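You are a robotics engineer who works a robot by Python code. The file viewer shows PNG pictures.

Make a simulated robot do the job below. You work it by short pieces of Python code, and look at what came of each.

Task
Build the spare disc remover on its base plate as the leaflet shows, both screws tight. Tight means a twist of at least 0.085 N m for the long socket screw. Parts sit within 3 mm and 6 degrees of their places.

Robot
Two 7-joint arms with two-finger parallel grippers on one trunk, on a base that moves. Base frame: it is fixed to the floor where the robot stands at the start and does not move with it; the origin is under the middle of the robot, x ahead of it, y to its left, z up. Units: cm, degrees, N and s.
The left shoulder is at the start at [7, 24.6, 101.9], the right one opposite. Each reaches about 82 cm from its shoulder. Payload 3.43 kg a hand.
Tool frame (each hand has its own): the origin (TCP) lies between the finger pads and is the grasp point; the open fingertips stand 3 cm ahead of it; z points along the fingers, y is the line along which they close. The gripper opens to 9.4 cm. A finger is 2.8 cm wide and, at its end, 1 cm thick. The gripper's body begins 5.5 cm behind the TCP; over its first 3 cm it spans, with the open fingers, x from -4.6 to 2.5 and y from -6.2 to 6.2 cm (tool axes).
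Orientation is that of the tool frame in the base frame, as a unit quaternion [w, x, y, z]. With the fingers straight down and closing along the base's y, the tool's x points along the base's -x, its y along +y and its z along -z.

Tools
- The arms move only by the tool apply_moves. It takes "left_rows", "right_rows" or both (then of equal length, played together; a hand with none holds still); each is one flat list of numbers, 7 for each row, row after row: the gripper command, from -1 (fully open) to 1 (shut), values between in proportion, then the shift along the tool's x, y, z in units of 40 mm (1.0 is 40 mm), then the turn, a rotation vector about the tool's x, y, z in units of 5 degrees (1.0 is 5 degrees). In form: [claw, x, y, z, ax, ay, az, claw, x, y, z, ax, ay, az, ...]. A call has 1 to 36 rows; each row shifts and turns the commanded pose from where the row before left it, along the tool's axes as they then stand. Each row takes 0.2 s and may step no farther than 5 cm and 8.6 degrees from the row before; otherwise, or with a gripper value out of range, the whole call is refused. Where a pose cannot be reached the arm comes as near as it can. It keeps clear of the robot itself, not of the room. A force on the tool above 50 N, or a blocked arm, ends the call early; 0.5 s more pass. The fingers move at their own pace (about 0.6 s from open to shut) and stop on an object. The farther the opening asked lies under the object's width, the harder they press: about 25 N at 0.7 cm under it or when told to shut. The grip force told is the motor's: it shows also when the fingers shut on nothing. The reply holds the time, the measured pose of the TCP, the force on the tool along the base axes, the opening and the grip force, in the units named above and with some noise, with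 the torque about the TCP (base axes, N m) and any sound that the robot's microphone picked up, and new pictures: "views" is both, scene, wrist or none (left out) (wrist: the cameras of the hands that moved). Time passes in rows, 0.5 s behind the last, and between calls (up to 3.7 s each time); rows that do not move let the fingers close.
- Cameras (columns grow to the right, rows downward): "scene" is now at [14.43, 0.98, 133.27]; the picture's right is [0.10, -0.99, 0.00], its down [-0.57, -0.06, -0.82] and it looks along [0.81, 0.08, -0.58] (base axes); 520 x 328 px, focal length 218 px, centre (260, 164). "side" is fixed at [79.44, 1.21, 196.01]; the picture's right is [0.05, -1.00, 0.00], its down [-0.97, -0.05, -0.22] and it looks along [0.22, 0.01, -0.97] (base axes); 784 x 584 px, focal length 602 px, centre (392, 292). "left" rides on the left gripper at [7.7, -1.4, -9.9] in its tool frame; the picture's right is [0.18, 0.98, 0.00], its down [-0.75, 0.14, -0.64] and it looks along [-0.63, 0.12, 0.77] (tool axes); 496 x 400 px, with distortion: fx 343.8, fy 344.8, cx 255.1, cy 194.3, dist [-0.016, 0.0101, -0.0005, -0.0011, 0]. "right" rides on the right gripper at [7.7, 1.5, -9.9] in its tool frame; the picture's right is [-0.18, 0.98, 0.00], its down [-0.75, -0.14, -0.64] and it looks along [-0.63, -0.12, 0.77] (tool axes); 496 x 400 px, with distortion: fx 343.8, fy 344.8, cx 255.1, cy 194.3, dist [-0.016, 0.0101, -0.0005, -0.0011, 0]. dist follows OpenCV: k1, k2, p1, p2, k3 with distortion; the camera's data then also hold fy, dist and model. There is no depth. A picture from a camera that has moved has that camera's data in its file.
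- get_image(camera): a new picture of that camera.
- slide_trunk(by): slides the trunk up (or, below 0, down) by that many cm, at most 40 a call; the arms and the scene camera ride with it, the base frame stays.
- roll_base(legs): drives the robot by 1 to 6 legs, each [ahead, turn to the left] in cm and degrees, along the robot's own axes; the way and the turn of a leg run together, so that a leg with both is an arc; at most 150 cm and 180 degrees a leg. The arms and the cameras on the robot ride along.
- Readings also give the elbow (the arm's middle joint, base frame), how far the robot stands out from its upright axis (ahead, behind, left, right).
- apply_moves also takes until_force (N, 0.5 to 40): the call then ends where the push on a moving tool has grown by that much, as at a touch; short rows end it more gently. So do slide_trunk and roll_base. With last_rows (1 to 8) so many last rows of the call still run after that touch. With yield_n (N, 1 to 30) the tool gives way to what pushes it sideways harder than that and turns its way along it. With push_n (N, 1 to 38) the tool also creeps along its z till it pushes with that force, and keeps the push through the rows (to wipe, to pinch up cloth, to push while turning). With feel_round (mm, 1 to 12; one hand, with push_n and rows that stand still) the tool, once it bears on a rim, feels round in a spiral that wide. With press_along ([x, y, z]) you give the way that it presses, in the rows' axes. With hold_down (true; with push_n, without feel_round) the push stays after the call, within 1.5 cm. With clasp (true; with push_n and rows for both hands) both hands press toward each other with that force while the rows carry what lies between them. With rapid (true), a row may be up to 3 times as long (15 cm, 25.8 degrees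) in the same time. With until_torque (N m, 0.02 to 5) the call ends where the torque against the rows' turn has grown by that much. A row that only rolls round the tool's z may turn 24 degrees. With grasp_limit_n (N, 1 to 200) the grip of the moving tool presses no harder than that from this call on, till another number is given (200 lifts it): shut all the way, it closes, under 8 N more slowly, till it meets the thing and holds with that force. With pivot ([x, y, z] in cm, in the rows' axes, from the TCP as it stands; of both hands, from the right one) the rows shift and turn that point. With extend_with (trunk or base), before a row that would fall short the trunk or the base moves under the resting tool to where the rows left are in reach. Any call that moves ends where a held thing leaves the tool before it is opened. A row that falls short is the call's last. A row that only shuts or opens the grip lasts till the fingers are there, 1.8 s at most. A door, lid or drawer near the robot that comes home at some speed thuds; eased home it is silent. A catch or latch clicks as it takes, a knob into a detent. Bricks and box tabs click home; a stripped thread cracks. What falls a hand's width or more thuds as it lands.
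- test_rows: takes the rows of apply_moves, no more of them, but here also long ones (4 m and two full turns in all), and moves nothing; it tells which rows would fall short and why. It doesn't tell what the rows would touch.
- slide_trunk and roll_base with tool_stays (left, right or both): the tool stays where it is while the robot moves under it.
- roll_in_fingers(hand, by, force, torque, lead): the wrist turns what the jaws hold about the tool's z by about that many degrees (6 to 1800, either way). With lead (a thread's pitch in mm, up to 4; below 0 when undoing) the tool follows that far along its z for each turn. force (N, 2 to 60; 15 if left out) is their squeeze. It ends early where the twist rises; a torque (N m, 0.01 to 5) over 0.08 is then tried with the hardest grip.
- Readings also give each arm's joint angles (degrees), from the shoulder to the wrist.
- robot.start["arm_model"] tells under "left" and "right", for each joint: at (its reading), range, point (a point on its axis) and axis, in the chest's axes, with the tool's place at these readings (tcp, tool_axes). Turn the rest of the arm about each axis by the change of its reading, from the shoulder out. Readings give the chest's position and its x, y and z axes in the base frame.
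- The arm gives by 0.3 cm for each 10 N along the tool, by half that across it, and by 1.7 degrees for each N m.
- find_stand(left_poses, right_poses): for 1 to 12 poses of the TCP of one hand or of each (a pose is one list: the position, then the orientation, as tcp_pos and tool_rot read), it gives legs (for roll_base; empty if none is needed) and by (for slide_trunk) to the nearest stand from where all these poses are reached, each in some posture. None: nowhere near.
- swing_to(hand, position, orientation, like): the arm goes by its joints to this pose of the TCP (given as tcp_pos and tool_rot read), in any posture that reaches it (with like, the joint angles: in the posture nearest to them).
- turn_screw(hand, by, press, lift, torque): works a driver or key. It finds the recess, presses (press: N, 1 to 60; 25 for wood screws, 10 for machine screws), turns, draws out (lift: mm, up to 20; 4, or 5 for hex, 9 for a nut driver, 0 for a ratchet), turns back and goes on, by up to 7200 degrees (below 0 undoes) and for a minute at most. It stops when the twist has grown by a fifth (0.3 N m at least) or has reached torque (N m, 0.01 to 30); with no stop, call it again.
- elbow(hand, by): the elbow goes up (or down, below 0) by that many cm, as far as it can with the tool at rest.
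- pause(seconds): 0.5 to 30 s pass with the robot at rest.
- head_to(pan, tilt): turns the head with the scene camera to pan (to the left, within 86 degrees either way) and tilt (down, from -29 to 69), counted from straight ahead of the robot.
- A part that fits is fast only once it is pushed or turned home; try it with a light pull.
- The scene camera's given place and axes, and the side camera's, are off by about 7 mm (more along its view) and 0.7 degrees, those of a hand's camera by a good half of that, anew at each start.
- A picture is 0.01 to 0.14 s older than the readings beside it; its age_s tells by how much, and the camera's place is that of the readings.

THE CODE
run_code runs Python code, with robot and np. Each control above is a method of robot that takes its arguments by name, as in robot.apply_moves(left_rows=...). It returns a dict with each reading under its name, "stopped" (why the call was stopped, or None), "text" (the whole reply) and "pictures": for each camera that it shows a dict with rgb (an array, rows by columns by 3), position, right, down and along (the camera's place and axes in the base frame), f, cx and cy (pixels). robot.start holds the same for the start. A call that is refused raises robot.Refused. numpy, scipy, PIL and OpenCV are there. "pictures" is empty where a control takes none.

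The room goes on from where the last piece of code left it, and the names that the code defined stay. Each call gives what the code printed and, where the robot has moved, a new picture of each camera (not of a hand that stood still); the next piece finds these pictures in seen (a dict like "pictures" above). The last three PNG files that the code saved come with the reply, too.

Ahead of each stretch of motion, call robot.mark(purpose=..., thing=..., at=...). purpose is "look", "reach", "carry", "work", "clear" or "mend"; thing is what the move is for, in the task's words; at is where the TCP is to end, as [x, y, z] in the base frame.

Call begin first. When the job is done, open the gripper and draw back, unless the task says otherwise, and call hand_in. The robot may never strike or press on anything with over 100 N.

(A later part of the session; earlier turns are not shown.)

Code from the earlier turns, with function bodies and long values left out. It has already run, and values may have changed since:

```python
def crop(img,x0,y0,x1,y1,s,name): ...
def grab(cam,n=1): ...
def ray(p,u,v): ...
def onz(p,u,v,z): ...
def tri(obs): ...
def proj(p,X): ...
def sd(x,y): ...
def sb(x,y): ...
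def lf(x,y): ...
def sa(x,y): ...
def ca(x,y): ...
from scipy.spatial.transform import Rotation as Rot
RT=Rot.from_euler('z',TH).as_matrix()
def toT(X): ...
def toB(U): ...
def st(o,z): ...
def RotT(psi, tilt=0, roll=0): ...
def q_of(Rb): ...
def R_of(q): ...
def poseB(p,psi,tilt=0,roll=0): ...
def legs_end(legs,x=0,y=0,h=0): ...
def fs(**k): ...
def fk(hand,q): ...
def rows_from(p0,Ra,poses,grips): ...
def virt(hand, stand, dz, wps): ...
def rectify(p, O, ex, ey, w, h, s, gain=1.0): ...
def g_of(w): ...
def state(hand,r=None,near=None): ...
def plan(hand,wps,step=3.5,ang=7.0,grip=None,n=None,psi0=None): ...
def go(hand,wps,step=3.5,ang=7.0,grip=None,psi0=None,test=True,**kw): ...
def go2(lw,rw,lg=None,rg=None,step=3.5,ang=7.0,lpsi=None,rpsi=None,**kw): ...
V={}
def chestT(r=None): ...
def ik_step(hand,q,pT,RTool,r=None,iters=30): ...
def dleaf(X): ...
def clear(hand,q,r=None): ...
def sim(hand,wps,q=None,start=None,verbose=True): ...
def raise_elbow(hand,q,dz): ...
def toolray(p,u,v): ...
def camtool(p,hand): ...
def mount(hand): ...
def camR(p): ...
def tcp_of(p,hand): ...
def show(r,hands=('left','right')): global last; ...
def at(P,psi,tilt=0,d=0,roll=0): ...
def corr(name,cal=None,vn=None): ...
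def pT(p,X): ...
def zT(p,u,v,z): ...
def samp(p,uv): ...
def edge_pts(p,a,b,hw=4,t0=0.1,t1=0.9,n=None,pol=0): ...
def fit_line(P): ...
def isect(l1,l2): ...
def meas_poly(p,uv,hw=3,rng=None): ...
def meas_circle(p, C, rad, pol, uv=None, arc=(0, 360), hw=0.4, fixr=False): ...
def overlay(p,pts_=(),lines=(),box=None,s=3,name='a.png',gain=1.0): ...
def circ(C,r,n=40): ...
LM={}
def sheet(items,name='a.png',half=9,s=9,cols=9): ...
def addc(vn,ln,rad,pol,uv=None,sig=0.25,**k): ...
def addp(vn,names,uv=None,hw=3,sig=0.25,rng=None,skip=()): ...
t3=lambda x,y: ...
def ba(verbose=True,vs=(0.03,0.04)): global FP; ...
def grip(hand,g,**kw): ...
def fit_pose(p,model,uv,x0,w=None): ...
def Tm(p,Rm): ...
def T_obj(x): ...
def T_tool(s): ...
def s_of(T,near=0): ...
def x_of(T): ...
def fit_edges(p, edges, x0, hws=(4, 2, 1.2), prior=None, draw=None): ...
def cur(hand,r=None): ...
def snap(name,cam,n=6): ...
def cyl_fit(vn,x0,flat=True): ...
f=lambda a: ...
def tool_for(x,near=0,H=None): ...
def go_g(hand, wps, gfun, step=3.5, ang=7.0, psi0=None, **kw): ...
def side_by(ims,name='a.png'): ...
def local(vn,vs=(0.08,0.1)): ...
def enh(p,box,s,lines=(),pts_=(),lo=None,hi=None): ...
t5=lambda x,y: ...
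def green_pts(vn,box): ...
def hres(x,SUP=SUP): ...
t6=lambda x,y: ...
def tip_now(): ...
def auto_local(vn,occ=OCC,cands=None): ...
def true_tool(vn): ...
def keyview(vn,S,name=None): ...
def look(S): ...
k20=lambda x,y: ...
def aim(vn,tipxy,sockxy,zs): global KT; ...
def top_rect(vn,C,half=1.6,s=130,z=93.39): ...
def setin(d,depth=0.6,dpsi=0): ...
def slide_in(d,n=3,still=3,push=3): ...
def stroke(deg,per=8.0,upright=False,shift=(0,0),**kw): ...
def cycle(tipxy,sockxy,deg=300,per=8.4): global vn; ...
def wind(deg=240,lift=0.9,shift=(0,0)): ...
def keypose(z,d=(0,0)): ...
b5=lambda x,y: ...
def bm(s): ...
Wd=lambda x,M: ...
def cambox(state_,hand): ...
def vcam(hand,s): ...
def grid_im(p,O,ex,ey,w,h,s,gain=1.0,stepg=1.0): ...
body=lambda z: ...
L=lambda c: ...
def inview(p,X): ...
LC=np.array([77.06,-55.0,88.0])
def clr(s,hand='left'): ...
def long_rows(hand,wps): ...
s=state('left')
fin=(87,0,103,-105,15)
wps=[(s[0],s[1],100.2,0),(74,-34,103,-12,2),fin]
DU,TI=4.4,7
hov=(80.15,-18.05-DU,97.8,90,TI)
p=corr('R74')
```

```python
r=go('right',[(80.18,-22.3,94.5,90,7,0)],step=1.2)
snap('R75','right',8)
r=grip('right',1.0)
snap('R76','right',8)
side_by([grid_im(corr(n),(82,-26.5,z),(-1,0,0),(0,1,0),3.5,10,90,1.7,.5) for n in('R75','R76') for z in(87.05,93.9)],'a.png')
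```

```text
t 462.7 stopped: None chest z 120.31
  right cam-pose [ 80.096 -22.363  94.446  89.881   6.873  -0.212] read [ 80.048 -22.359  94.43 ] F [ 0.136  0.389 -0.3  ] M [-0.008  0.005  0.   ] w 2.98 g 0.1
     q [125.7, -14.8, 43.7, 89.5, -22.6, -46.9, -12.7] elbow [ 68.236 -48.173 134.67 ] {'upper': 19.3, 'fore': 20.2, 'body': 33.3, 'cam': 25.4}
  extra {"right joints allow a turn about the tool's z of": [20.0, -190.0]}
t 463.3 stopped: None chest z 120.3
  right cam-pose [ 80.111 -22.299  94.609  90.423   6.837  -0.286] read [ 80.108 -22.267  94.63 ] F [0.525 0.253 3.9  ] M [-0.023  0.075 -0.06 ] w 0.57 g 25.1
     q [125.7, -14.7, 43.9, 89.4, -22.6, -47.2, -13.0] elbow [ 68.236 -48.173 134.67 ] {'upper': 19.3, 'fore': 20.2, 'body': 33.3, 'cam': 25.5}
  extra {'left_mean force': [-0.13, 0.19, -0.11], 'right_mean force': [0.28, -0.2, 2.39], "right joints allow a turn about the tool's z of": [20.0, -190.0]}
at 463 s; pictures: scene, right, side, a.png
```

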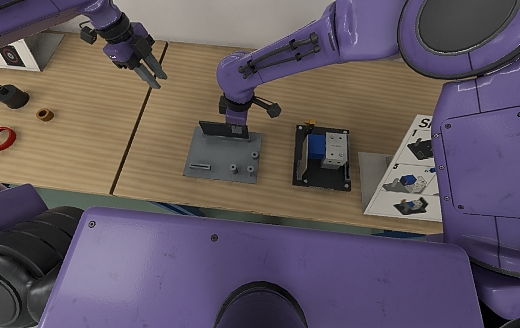

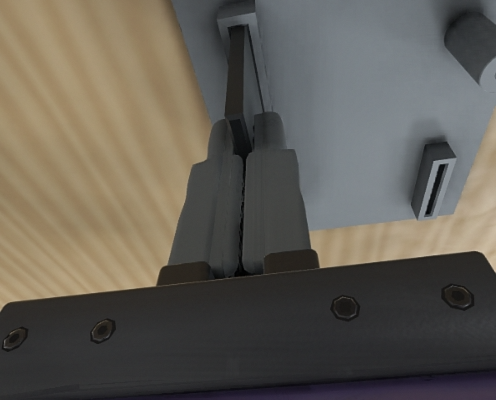

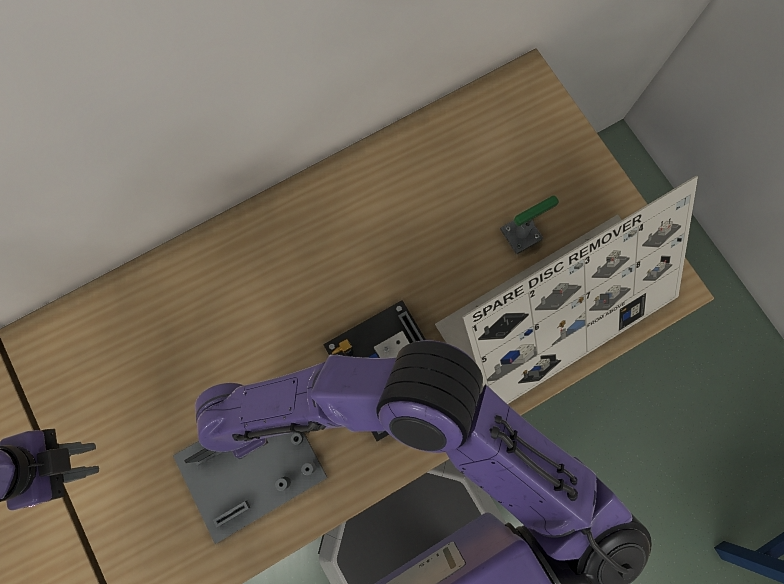

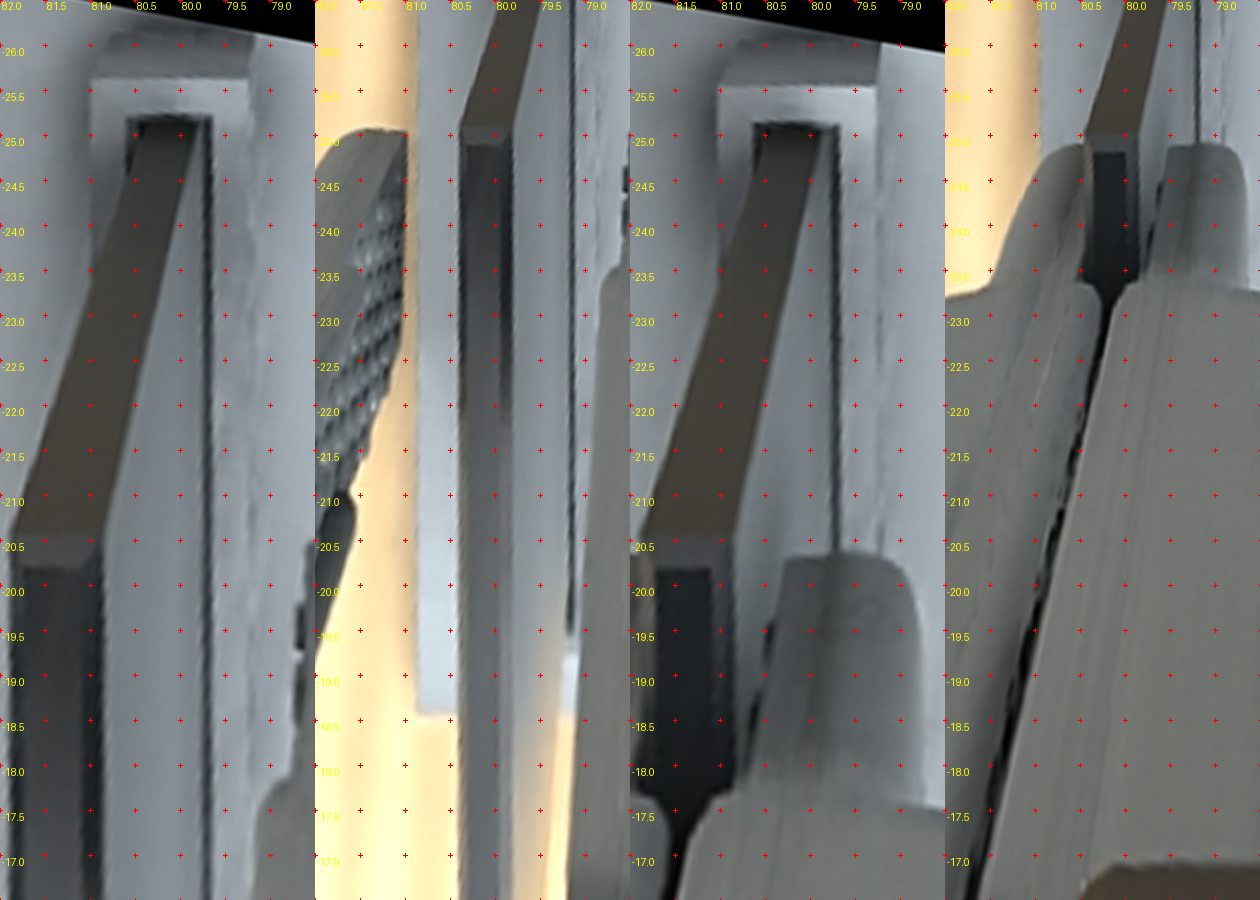

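```python
sP=(V['R75']['state']+V['R76']['state'])/2
HP=np.linalg.inv(T_tool(sP))@T_obj(np.array([sP[0],-18.05,85.47,sP[3],0,0]))
PL=np.array([[a,b,0] for a in np.linspace(-7,7,29) for b in(-.3,.3)])
OB=dict(Lp=((68.5,-41.9,86),(78.2,-41,96.2)),noz=((82.6,-44.1,86),(84.7,-40.4,94.2)),cyl=((73,-52.95,86),(81.1,-42.2,93.5)),hN=((73.9,-51.8,86),(74.95,-50.8,94.4)),hF=((79.1,-49.4,86),(80.2,-48.3,94.4)))
def path_states(hand,wps,step,psi0):
    rows=np.array(plan(hand,wps,step,7.0,psi0=psi0)).reshape(-1,7);p_,Rm=cur(hand);S=[]
    for rw in rows:
        for k in range(3):
            S.append(s_of(Tm(toT(p_+Rm@rw[1:4]*4*(k+1)/3),RT.T@Rm@Rot.from_rotvec(rw[4:]*5*(k+1)/3,degrees=True).as_matrix()),135))
        p_=p_+Rm@rw[1:4]*4;Rm=Rm@Rot.from_rotvec(rw[4:]*5,degrees=True).as_matrix()
    return S
U=LC[0]+4.28;s=state('right');ti=sP[4]
wps=[(s[0],s[1],97.0,90,ti),(81.5,-27,101,92,ti),(86,-42,104.8,106,ti),(87,-52,105,140,ti),(U+3.8,-55,104.6,174,ti),(U+2.6,-55.1,102,180,ti),(U+1.5,-55.05,99.8,180,ti)]
for x in path_states('right',wps,3.0,90)[2::3]:
    T=T_tool(x)@HP;X=PL@T[:3,:3].T+T[:3,3]
    print(np.round(x,1),{k:float(np.linalg.norm(X-np.clip(X,*b),axis=1).min().round(1)) for k,b in OB.items()},{k:float(v) for k,v in clr(x,'right').items()})
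sim('right',wps+[(U,-55,97.8,180,ti),(U,-55,95.3,180,ti)])
print(robot.test_rows(right_rows=plan('right',wps+[(U,-55,97.8,180,ti),(U,-55,95.3,180,ti)],3.0,psi0=90))['text'])
```

```text
[ 80.1 -22.3  96.2  90.1   6.9  -0.1] {'Lp': 16.1, 'noz': 15.5, 'cyl': 17.2, 'hN': 26.2, 'hF': 23.3} {'body': 33.3, 'wrist': 30.2, 'cam': 25.9}
[ 80.3 -23.1  98.6  90.3   6.9   0. ] {'Lp': 15.3, 'noz': 14.7, 'cyl': 16.4, 'hN': 25.5, 'hF': 22.5} {'body': 32.5, 'wrist': 29.7, 'cam': 25.0}
[ 81.1 -25.8 100.4  91.4   6.9  -0. ] {'Lp': 12.7, 'noz': 11.9, 'cyl': 13.7, 'hN': 23.0, 'hF': 19.8} {'body': 29.6, 'wrist': 27.4, 'cam': 22.3}
[ 81.9 -28.4 101.6  92.8   6.9  -0. ] {'Lp': 10.5, 'noz': 9.3, 'cyl': 11.1, 'hN': 20.8, 'hF': 17.2} {'body': 26.9, 'wrist': 25.1, 'cam': 19.8}
[ 82.9 -31.2 102.6  94.6   6.9  -0. ] {'Lp': 8.4, 'noz': 6.5, 'cyl': 8.5, 'hN': 18.6, 'hF': 14.6} {'body': 24.0, 'wrist': 22.8, 'cam': 17.2}
[ 83.9 -34.1 103.5  96.9   6.9   0. ] {'Lp': 7.0, 'noz': 3.6, 'cyl': 6.1, 'hN': 16.6, 'hF': 12.0} {'body': 21.0, 'wrist': 20.4, 'cam': 14.9}
[ 84.8 -37.  104.2  99.7   6.9   0. ] {'Lp': 6.9, 'noz': 1.1, 'cyl': 4.8, 'hN': 14.9, 'hF': 9.8} {'body': 18.1, 'wrist': 18.1, 'cam': 13.0}
[ 85.6 -39.8 104.6 102.8   6.9   0. ] {'Lp': 7.1, 'noz': 1.5, 'cyl': 5.0, 'hN': 13.7, 'hF': 8.2} {'body': 15.3, 'wrist': 16.0, 'cam': 11.9}
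[ 86.  -42.3 104.8 106.5   6.9   0. ] {'Lp': 6.8, 'noz': 1.6, 'cyl': 4.9, 'hN': 13.0, 'hF': 7.2} {'body': 12.9, 'wrist': 14.2, 'cam': 11.5}
[ 86.3 -44.7 104.9 111.7   6.9   0. ] {'Lp': 5.9, 'noz': 1.6, 'cyl': 4.3, 'hN': 12.6, 'hF': 6.9} {'body': 10.7, 'wrist': 12.6, 'cam': 11.9}
[ 86.6 -47.1 104.9 118.6   6.9   0. ] {'Lp': 4.1, 'noz': 1.7, 'cyl': 3.2, 'hN': 11.8, 'hF': 6.1} {'body': 9.0, 'wrist': 11.1, 'cam': 12.6}
[ 86.8 -49.3 105.  126.3   6.9   0. ] {'Lp': 1.8, 'noz': 1.7, 'cyl': 2.4, 'hN': 10.3, 'hF': 4.7} {'body': 8.2, 'wrist': 10.0, 'cam': 13.6}
[ 87.  -51.  105.  134.2   6.9   0. ] {'Lp': 1.4, 'noz': 2.3, 'cyl': 2.4, 'hN': 8.3, 'hF': 3.0} {'body': 7.2, 'wrist': 9.3, 'cam': 14.6}
[ 87.  -52.2 105.  141.5   6.9   0. ] {'Lp': 3.1, 'noz': 3.8, 'cyl': 2.4, 'hN': 6.3, 'hF': 1.8} {'body': 6.0, 'wrist': 8.9, 'cam': 15.4}
[ 86.9 -53.1 105.  148.5   6.9   0. ] {'Lp': 5.0, 'noz': 5.4, 'cyl': 2.4, 'hN': 4.2, 'hF': 1.5} {'body': 5.0, 'wrist': 8.6, 'cam': 16.1}
[ 86.6 -53.8 104.9 155.5   6.9   0. ] {'Lp': 7.0, 'noz': 7.1, 'cyl': 2.4, 'hN': 2.3, 'hF': 1.6} {'body': 4.4, 'wrist': 8.1, 'cam': 16.5}
[ 86.1 -54.4 104.9 162.5   6.9   0. ] {'Lp': 8.9, 'noz': 8.7, 'cyl': 2.3, 'hN': 1.4, 'hF': 2.8} {'body': 4.3, 'wrist': 7.6, 'cam': 16.7}
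[ 85.6 -54.8 104.7 169.4   6.9   0. ] {'Lp': 10.6, 'noz': 9.8, 'cyl': 2.2, 'hN': 1.4, 'hF': 4.1} {'body': 4.3, 'wrist': 7.0, 'cam': 16.6}
[ 84.9 -55.  104.2 176.3   6.9   0. ] {'Lp': 12.1, 'noz': 10.5, 'cyl': 1.9, 'hN': 2.4, 'hF': 5.0} {'body': 4.4, 'wrist': 6.2, 'cam': 16.3}
[ 83.5 -55.1 101.1 180.    6.9   0. ] {'Lp': 12.9, 'noz': 10.7, 'cyl': 1.9, 'hN': 3.0, 'hF': 5.4} {'body': 3.8, 'wrist': 4.5, 'cam': 15.0}
[ 82.8 -55.   99.8 180.    6.9   0. ] {'Lp': 12.9, 'noz': 10.7, 'cyl': 1.8, 'hN': 3.0, 'hF': 5.4} {'body': 3.3, 'wrist': 4.0, 'cam': 14.5}
(np.float64(80.11146533943317), np.float64(-22.298857289975157), 97.0, 90, np.float64(6.855014710632361)) q [128. -13.  46.  90. -21. -51. -12.] elbow [ 67.9 -48.7 135.7] {'upper': 19.9, 'fore': 21.0, 'body': 33.4, 'cam': 25.3} min 19.6 err 0.0000
(81.5, -27, 101, 92, np.float64(6.855014710632361)) q [133.  -3.  46.  96. -20. -55. -17.] elbow [ 67.4 -53.5 138.3] {'upper': 20.6, 'fore': 20.5, 'body': 28.5, 'cam': 20.6} min 20.1 err 0.0000
(86, -42, 104.8, 106, np.float64(6.855014710632361)) q [135.  22.  41. 102. -24. -67. -40.] elbow [ 66.1 -66.3 138.4] {'upper': 20.9, 'fore': 14.6, 'body': 13.1, 'cam': 11.2} min 11.2 err 0.0000
(87, -52, 105, 140, np.float64(6.855014710632361)) q [132.  38.  42. 102. -29. -82. -75.] elbow [ 64.3 -73.8 134.8] {'upper': 19.6, 'fore': 11.8, 'body': 6.1, 'cam': 15.2} min 6.1 err 0.0000
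(np.float64(85.14), -55, 104.6, 174, np.float64(6.855014710632361)) q [ 130.   46.   47.  105.  -34.  -91. -102.] elbow [ 63.2 -76.6 132.7] {'upper': 18.6, 'fore': 10.4, 'body': 4.4, 'cam': 16.6} min 3.9 err 0.0000
(np.float64(83.94), -55.1, 102, 180, np.float64(6.855014710632361)) q [ 127.   47.   46.  109.  -39.  -88. -107.] elbow [ 63.3 -77.2 131.5] {'upper': 17.6, 'fore': 7.9, 'body': 4.2, 'cam': 15.5} min 4.2 err 0.0000
(np.float64(82.84), -55.05, 99.8, 180, np.float64(6.855014710632361)) q [ 125.   48.   45.  111.  -43.  -85. -106.] elbow [ 63.4 -77.6 130.8] {'upper': 16.9, 'fore': 5.8, 'body': 3.3, 'cam': 14.6} min 3.3 err 0.0000
(np.float64(81.34), -55, 97.8, 180, np.float64(6.855014710632361)) q [ 124.   49.   44.  114.  -47.  -82. -105.] elbow [ 63.2 -78.1 130.1] {'upper': 16.5, 'fore': 3.5, 'body': 3.0, 'cam': 13.5} min 3.0 err 0.0000
(np.float64(81.34), -55, 95.3, 180, np.float64(6.855014710632361)) q [ 121.   49.   44.  114.  -51.  -79. -105.] elbow [ 64.  -77.8 129.1] {'upper': 15.2, 'fore': 1.8, 'body': 4.3, 'cam': 14.4} min 1.8 err 0.0000
every row is in reach
at 463 s; pictures: scene, side
```

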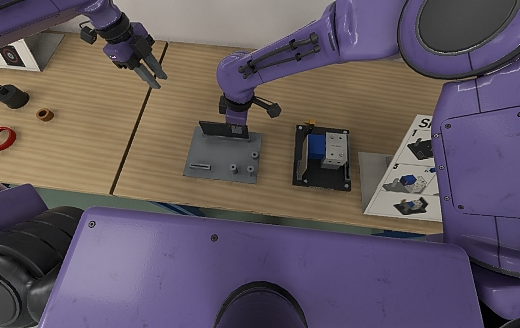

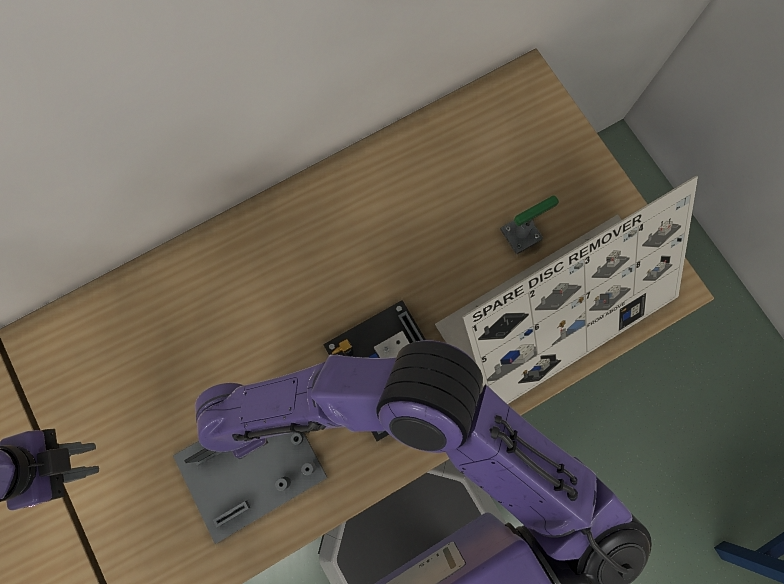

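```python
robot.mark(purpose='carry',thing='black plate',at=list(toB([U,-55,95.3])))
s=state('right')
r=go('right',[(s[0],s[1],97.1,s[3],s[4],s[5])],step=0.8,until_force=14)
snap('R77','right',8);snap('C15','scene',8)
p=corr('R77');T=T_tool(V['R77']['state'])@HP
PE=[[-7,-.3,8.43],[-7,-.3,0],[-7,.3,0],[-7,.3,8.43],[-7,-.3,8.43]];PB=[[-7,.3,0],[7,.3,0]];PF=[[-7,.3,0],[7,.3,0],[7,.3,8.43],[-7,.3,8.43],[-7,.3,0]]
Wd=lambda T,X:np.array(X,float)@T[:3,:3].T+T[:3,3]
pc=corr('C15')
side_by([enh(corr('R76'),(205,0,295,165),5),enh(p,(205,0,295,165),5,[pT(p,Wd(T,PE)),pT(p,Wd(T,PB))]),enh(pc,(190,105,260,150),7,[pT(pc,Wd(T,PF))+[-.7,-.15]])],'a.png')
```

```text
t 465.0 stopped: None chest z 120.3
  right cam-pose [ 80.24  -22.18   97.044  90.401   7.04   -0.217] read [ 80.194 -22.264  97.02 ] F [ 0.413  0.447 -1.   ] M [-0.067  0.008  0.04 ] w 0.57 g 25.2
     q [128.3, -13.0, 45.7, 90.2, -20.7, -50.0, -12.9] elbow [ 68.221 -48.833 135.89 ] {'upper': 20.0, 'fore': 21.1, 'body': 33.3, 'cam': 25.3}
  extra {"right joints allow a turn about the tool's z of": [20.0, -190.0]}
at 465 s; pictures: scene, right, side, a.png
```

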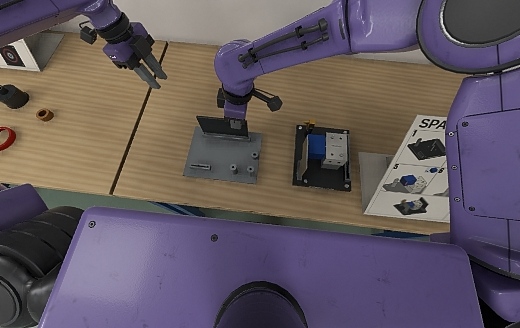

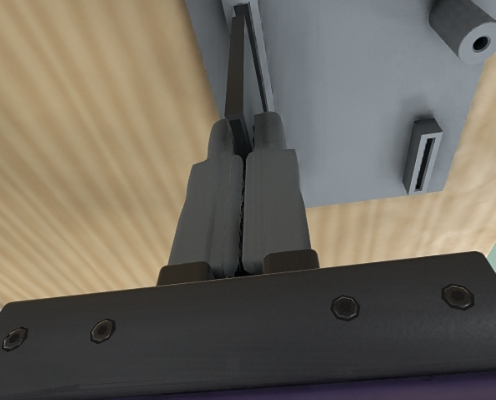

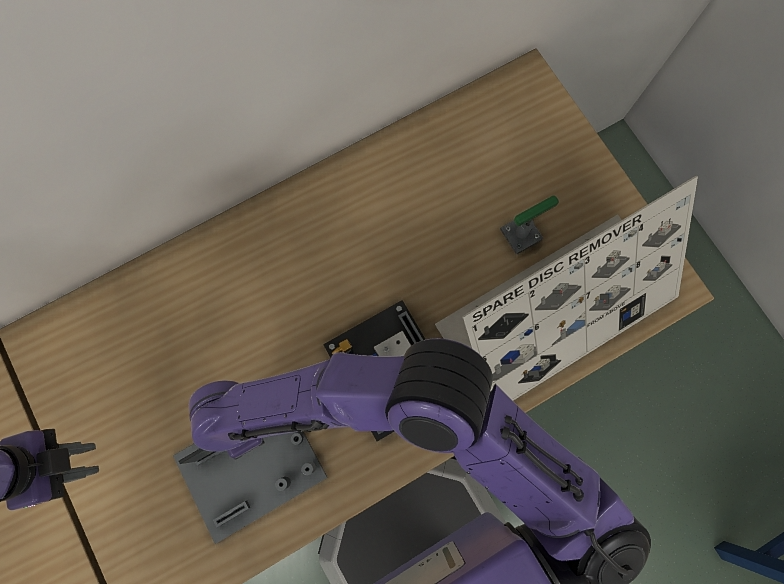

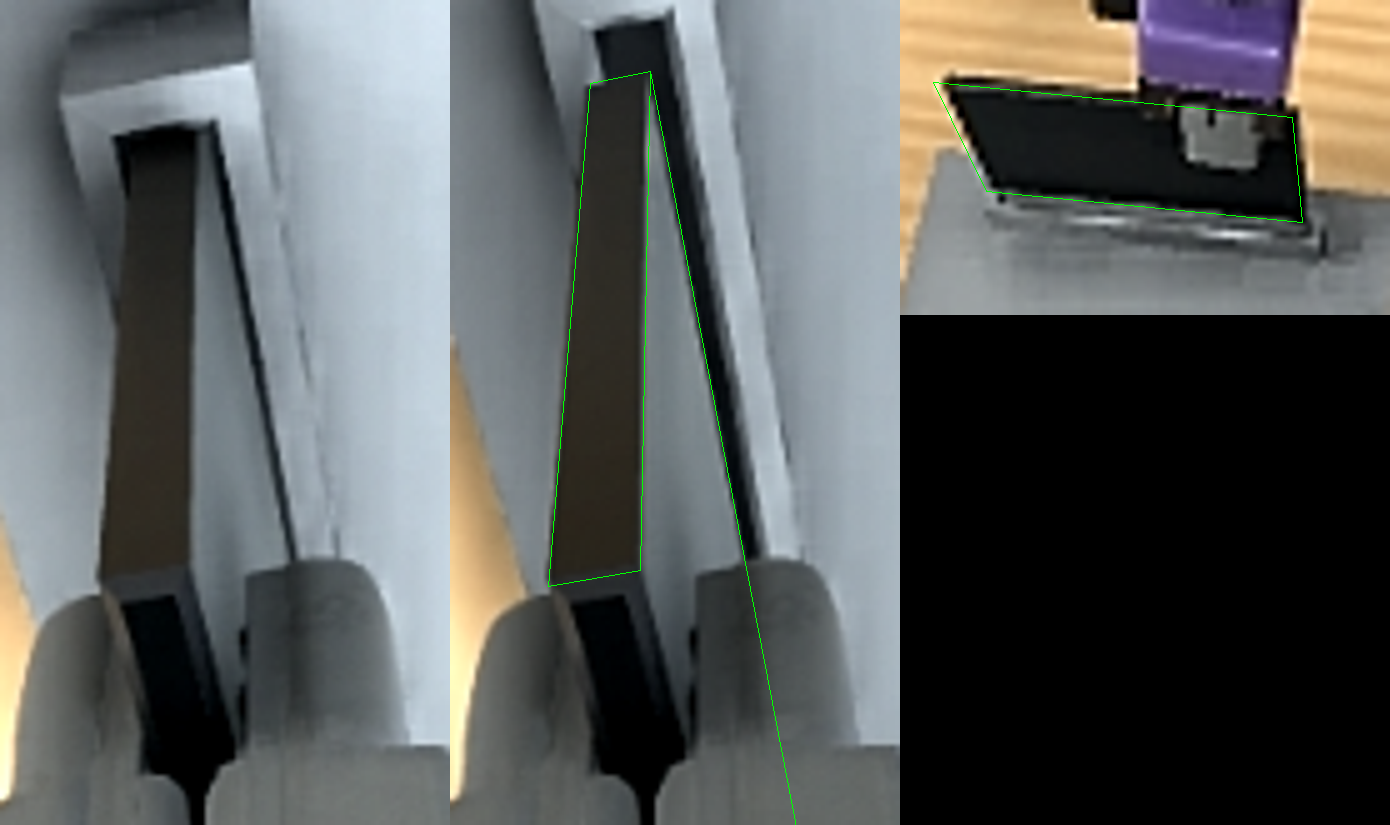

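```python
wps=[(81.3,-26,101.5,92,ti),(86.5,-41,106.5,104,ti),(87.6,-52,106.7,138,ti),(U+4.4,-55.1,106.0,174,ti),(U+3.0,-55.15,103,180,ti),(U+1.2,-55.05,99.6,180,ti)]
mn={}
for x in path_states('right',wps,3.0,90):
    T=T_tool(x)@HP;X=PL@T[:3,:3].T+T[:3,3]
    d={k:float(np.linalg.norm(X-np.clip(X,*b),axis=1).min().round(1)) for k,b in OB.items()};d.update(clr(x,'right'))
    for k in d: mn[k]=min(mn.get(k,99),float(d[k]))
print(mn);assert min(mn.values())>1.6
r=go('right',wps,step=2.8,ang=6.5,psi0=90)
snap('R78','right',8);snap('S15','side',6);snap('C16','scene',8)
sim('right',[(U,-55,97.8,180,ti),(U,-55,95.3,180,ti)],start=state('right',near=180))
overlay(V['R78'],s=2.2,name='a.png',gain=1.3)
side_by([enh(corr('C16'),(270,40,470,210),4),enh(corr('S15'),(320,220,600,440),2.5)],'b.png')
```

```text
{'Lp': 2.3, 'noz': 2.9, 'cyl': 1.8, 'hN': 2.8, 'hF': 3.2, 'body': 3.0, 'wrist': 3.8, 'cam': 12.5}
t 470.0 stopped: None chest z 120.09
  right cam-pose [ 82.386 -55.25   99.61  179.552   6.714  -0.328] read [ 82.36  -55.249  99.59 ] F [-0.081 -0.306 -2.5  ] M [ 0.015 -0.105 -0.01 ] w 0.56 g 24.9
     q [126.6, 49.3, 44.4, 112.8, -43.4, -84.5, -105.7] elbow [ 63.05  -78.015 130.71 ] {'upper': 17.0, 'fore': 5.2, 'body': 2.9, 'cam': 14.1}
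  extra {"right joints allow a turn about the tool's z of": [320.0, -80.0]}
(np.float64(81.34), -55, 97.8, 180, np.float64(6.855014710632361)) q [ 125.   49.   44.  115.  -47.  -82. -105.] elbow [ 63.2 -78.  130.1] {'upper': 16.5, 'fore': 3.5, 'body': 3.0, 'cam': 13.5} min 3.0 err 0.0000
(np.float64(81.34), -55, 95.3, 180, np.float64(6.855014710632361)) q [ 122.   49.   43.  114.  -50.  -79. -106.] elbow [ 64.  -77.8 129.1] {'upper': 15.2, 'fore': 1.8, 'body': 4.3, 'cam': 14.4} min 1.8 err 0.0000
at 470 s; pictures: scene, right, side, a.png, b.png
```

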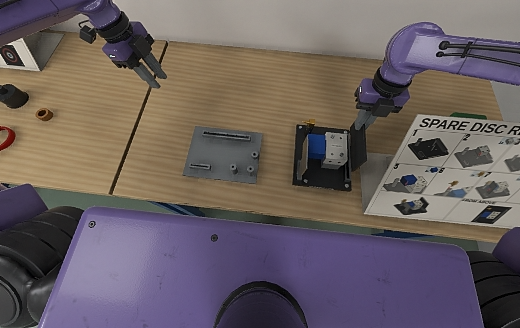

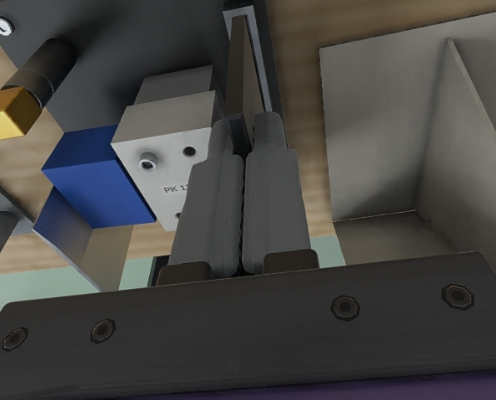

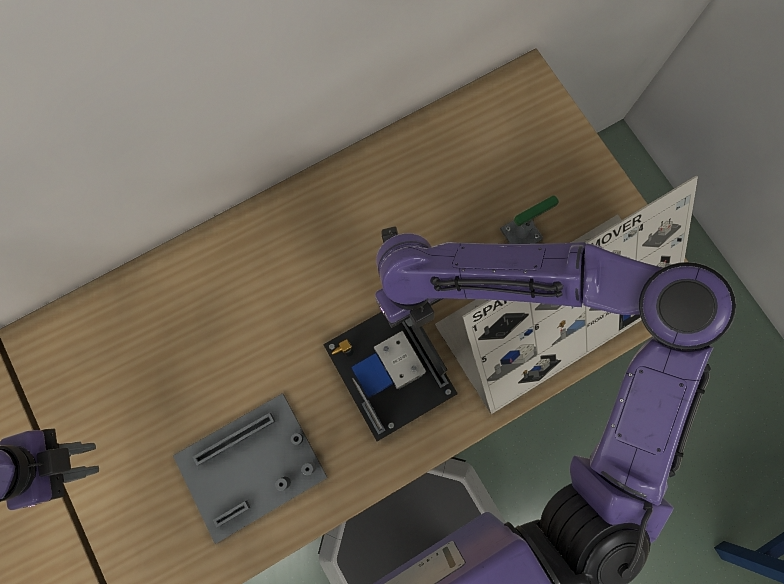

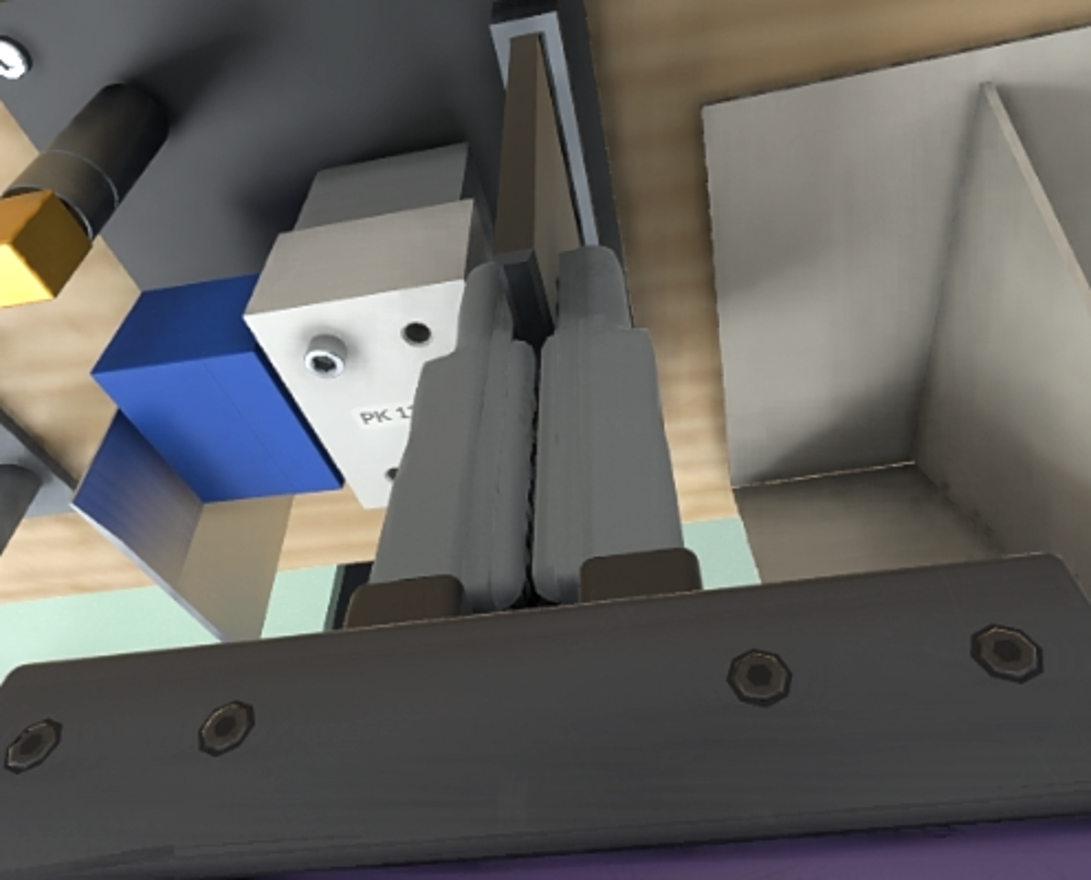

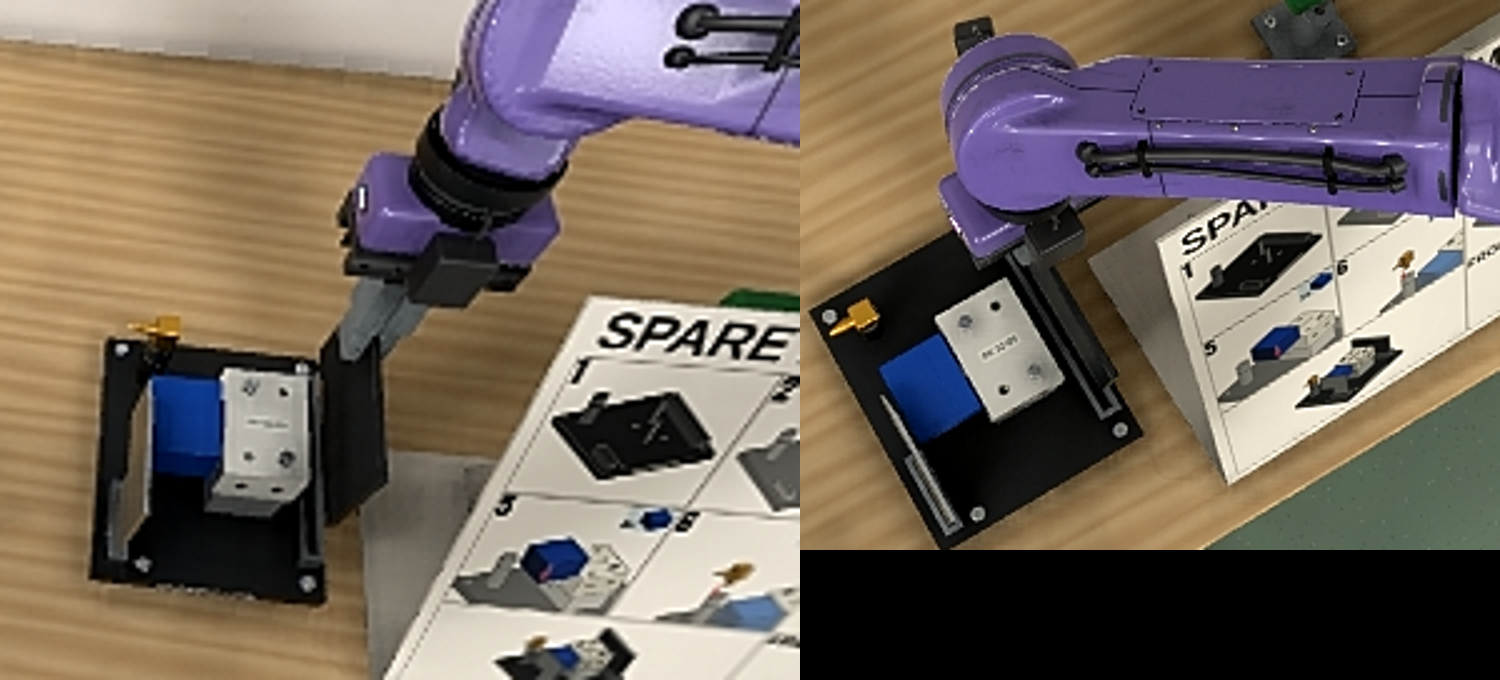

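```python
def slotfit(vn,draw='a.png'):
    p=corr(vn);T=T_tool(V[vn]['state'])@HP
    # slot's outer right edge, outer back edge; plate's lower right edge
    def ed(a,b,z,hw=3):
        E=edge_pts(p,*pT(p,[a,b]),hw,0.0,1.0);return np.array([zT(p,*e,z) for e in E])
    A=ed((84.4,-55.87,88),(79.2,-55.87,88),88);B=ed((84.62,-54.3,88),(84.62,-55.7,88),88);C=ed((84.5,-54.13,88),(83.7,-54.13,88),88)
    ka=np.polyfit(A[:,0]-84,A[:,1],1);print('slot right edge v@84',ka[1].round(3),'yaw',np.degrees(ka[0]).round(2),'back u',np.median(B[:,0]).round(3),'left v',np.median(C[:,1]).round(3))
    print('plate model',x_of(T),'near bottom',Wd(T,[[-7,0,0]])[0],'far bottom',Wd(T,[[7,0,0]])[0])
    zb=Wd(T,[[-7,0,0]])[0,2]
    side_by([enh(p,(205,0,295,165),6,[pT(p,Wd(T,PE)),pT(p,Wd(T,PB))],pT(p,np.r_[A[::8],B[::5],C[::4]]))]+[grid_im(p,(85.5,-53.5,z),(0,-1,0),(-1,0,0),3,7,140,1.6,.5) for z in(88,zb)],draw)
    return T,A,B,C
T,A,B,C=slotfit('R78')
auto_local('R78',np.array([[150,290],[190,160],[212,115],[285,108],[320,260],[496,250],[496,400],[0,400],[0,300]],np.float32),[('k3',.33,1,.4)])
p=corr('R78',None,np.zeros(6));print(meas_circle(p,LM['k3'],.33,1)[1]-LM['k3'])
ps=corr('S15');side_by([grid_im(ps,(86,-53,z),(0,-1,0),(-1,0,0),5,18,55,2.0) for z in(88,Wd(T,[[7,0,8.43]])[0,2])],'b.png')
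```

```text
slot right edge v@84 -55.856 yaw -0.03 back u 84.63 left v -54.147
plate model [ 78.128 -55.192  90.542 179.543   0.141  -0.078] near bottom [ 85.128 -55.248  90.559] far bottom [ 71.128 -55.136  90.525]
[0.037 0.006 0.   ]
at 470 s; pictures: a.png, b.png
```

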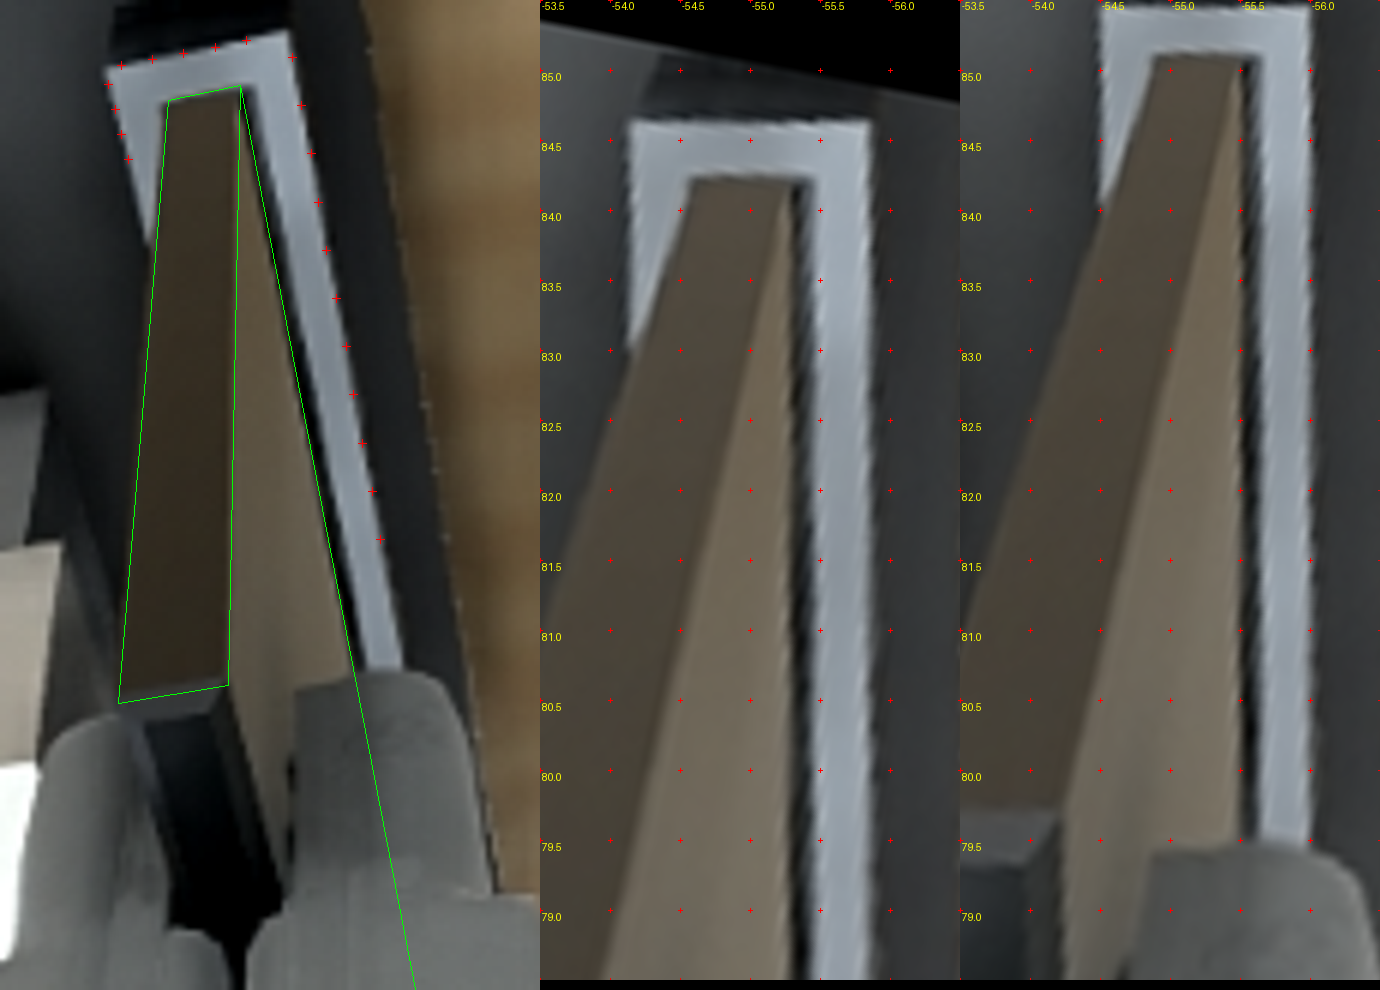

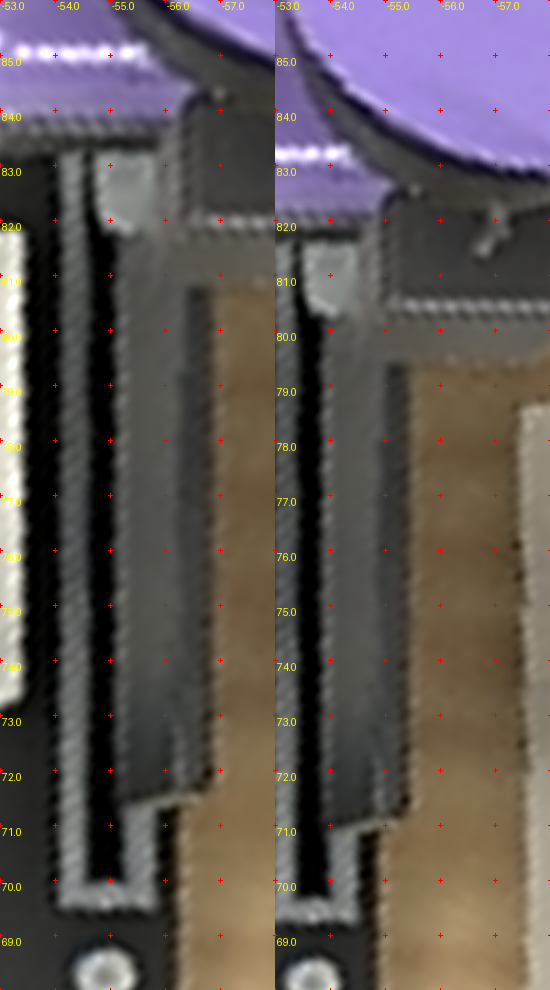

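```python
tg=tool_for([77.07,-55.02,88.55,180,0,0],180,HP);print(tg)
r=go('right',[tg],step=0.8,psi0=180)
snap('R79','right',8);snap('S16','side',8);snap('C17','scene',4)
T,A,B,C=slotfit('R79')
ps=corr('S16');side_by([grid_im(ps,(86,-53,z),(0,-1,0),(-1,0,0),5,18,55,2.0) for z in(88,Wd(T,[[7,0,8.43]])[0,2])]+[enh(corr('C17'),(270,40,470,210),4)],'b.png')
```

```text
[ 81.351 -55.031  97.608 180.      6.855  -0.249]
t 471.3 stopped: None chest z 120.11
  right cam-pose [  81.228  -55.081   97.474 -179.898    6.991   -0.322] read [ 81.18 -55.06  97.46] F [ 0.253 -0.525 -3.1  ] M [-0.008 -0.103  0.03 ] w 0.56 g 24.6
     q [123.8, 50.2, 44.6, 114.7, -47.3, -82.5, -104.9] elbow [ 63.18  -78.364 129.67 ] {'upper': 16.1, 'fore': 3.2, 'body': 3.2, 'cam': 13.6}
  extra {"right joints allow a turn about the tool's z of": [330.0, -80.0]}
Traceback (most recent call last):
  File "code128", line 4, in <module>
    T,A,B,C=slotfit('R79')
            ~~~~~~~^^^^^^^
  File "code127", line 7, in slotfit
    ka=np.polyfit(A[:,0]-84,A[:,1],1);print('slot right edge v@84',ka[1].round(3),'yaw',np.degrees(ka[0]).round(2),'back u',np.median(B[:,0]).round(3),'left v',np.median(C[:,1]).round(3))
                                                                                                                                      ~^^^^^
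IndexError: too many indices for array: array is 1-dimensional, but 2 were indexed
at 471 s; pictures: scene, right, side
```

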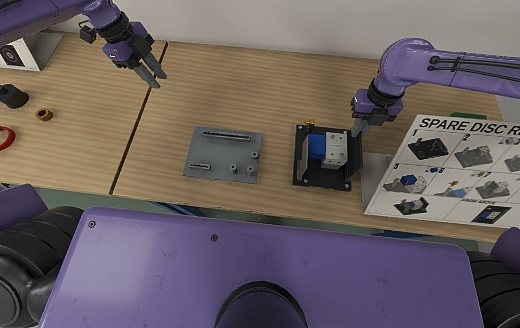

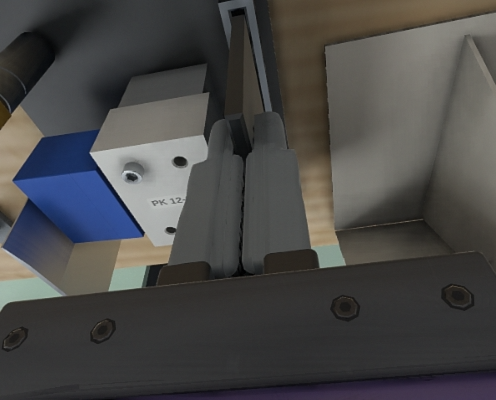

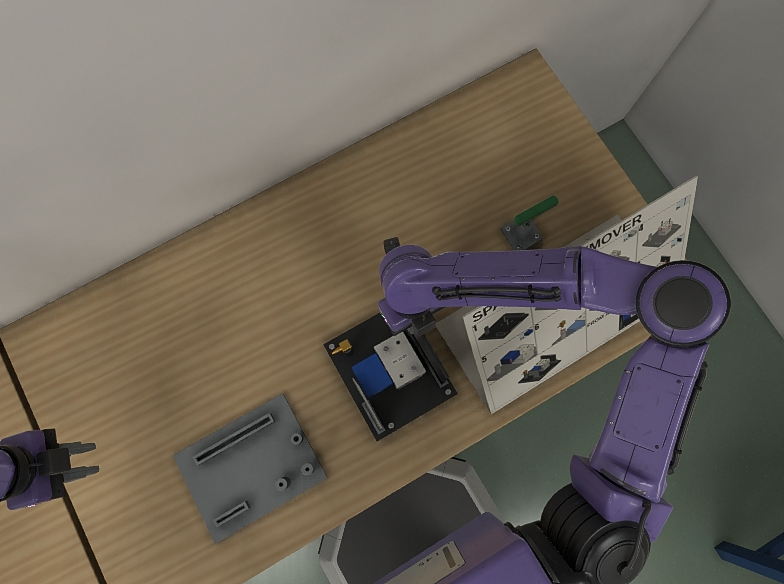

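```python
p=corr('R79');T=T_tool(V['R79']['state'])@HP;zb=Wd(T,[[-7,0,0]])[0,2];print(x_of(T),Wd(T,[[-7,0,0],[7,0,0]]))
side_by([enh(p,(205,0,295,165),6,[pT(p,Wd(T,PE)),pT(p,Wd(T,PB))])]+[grid_im(p,(85.5,-53.5,z),(0,-1,0),(-1,0,0),3,7,140,1.6,.5) for z in(88,zb)],'a.png')
ps=corr('S16');side_by([grid_im(ps,(86,-53,z),(0,-1,0),(-1,0,0),5,18,55,2.0) for z in(88,Wd(T,[[7,0,8.43]])[0,2])]+[enh(corr('C17'),(270,40,470,210),4)],'b.png')
```

```text
[  76.925  -55.065   88.426 -179.907   -0.136   -0.072] [[ 83.925 -55.054  88.409]
 [ 69.925 -55.077  88.443]]
at 471 s; pictures: a.png, b.png
```

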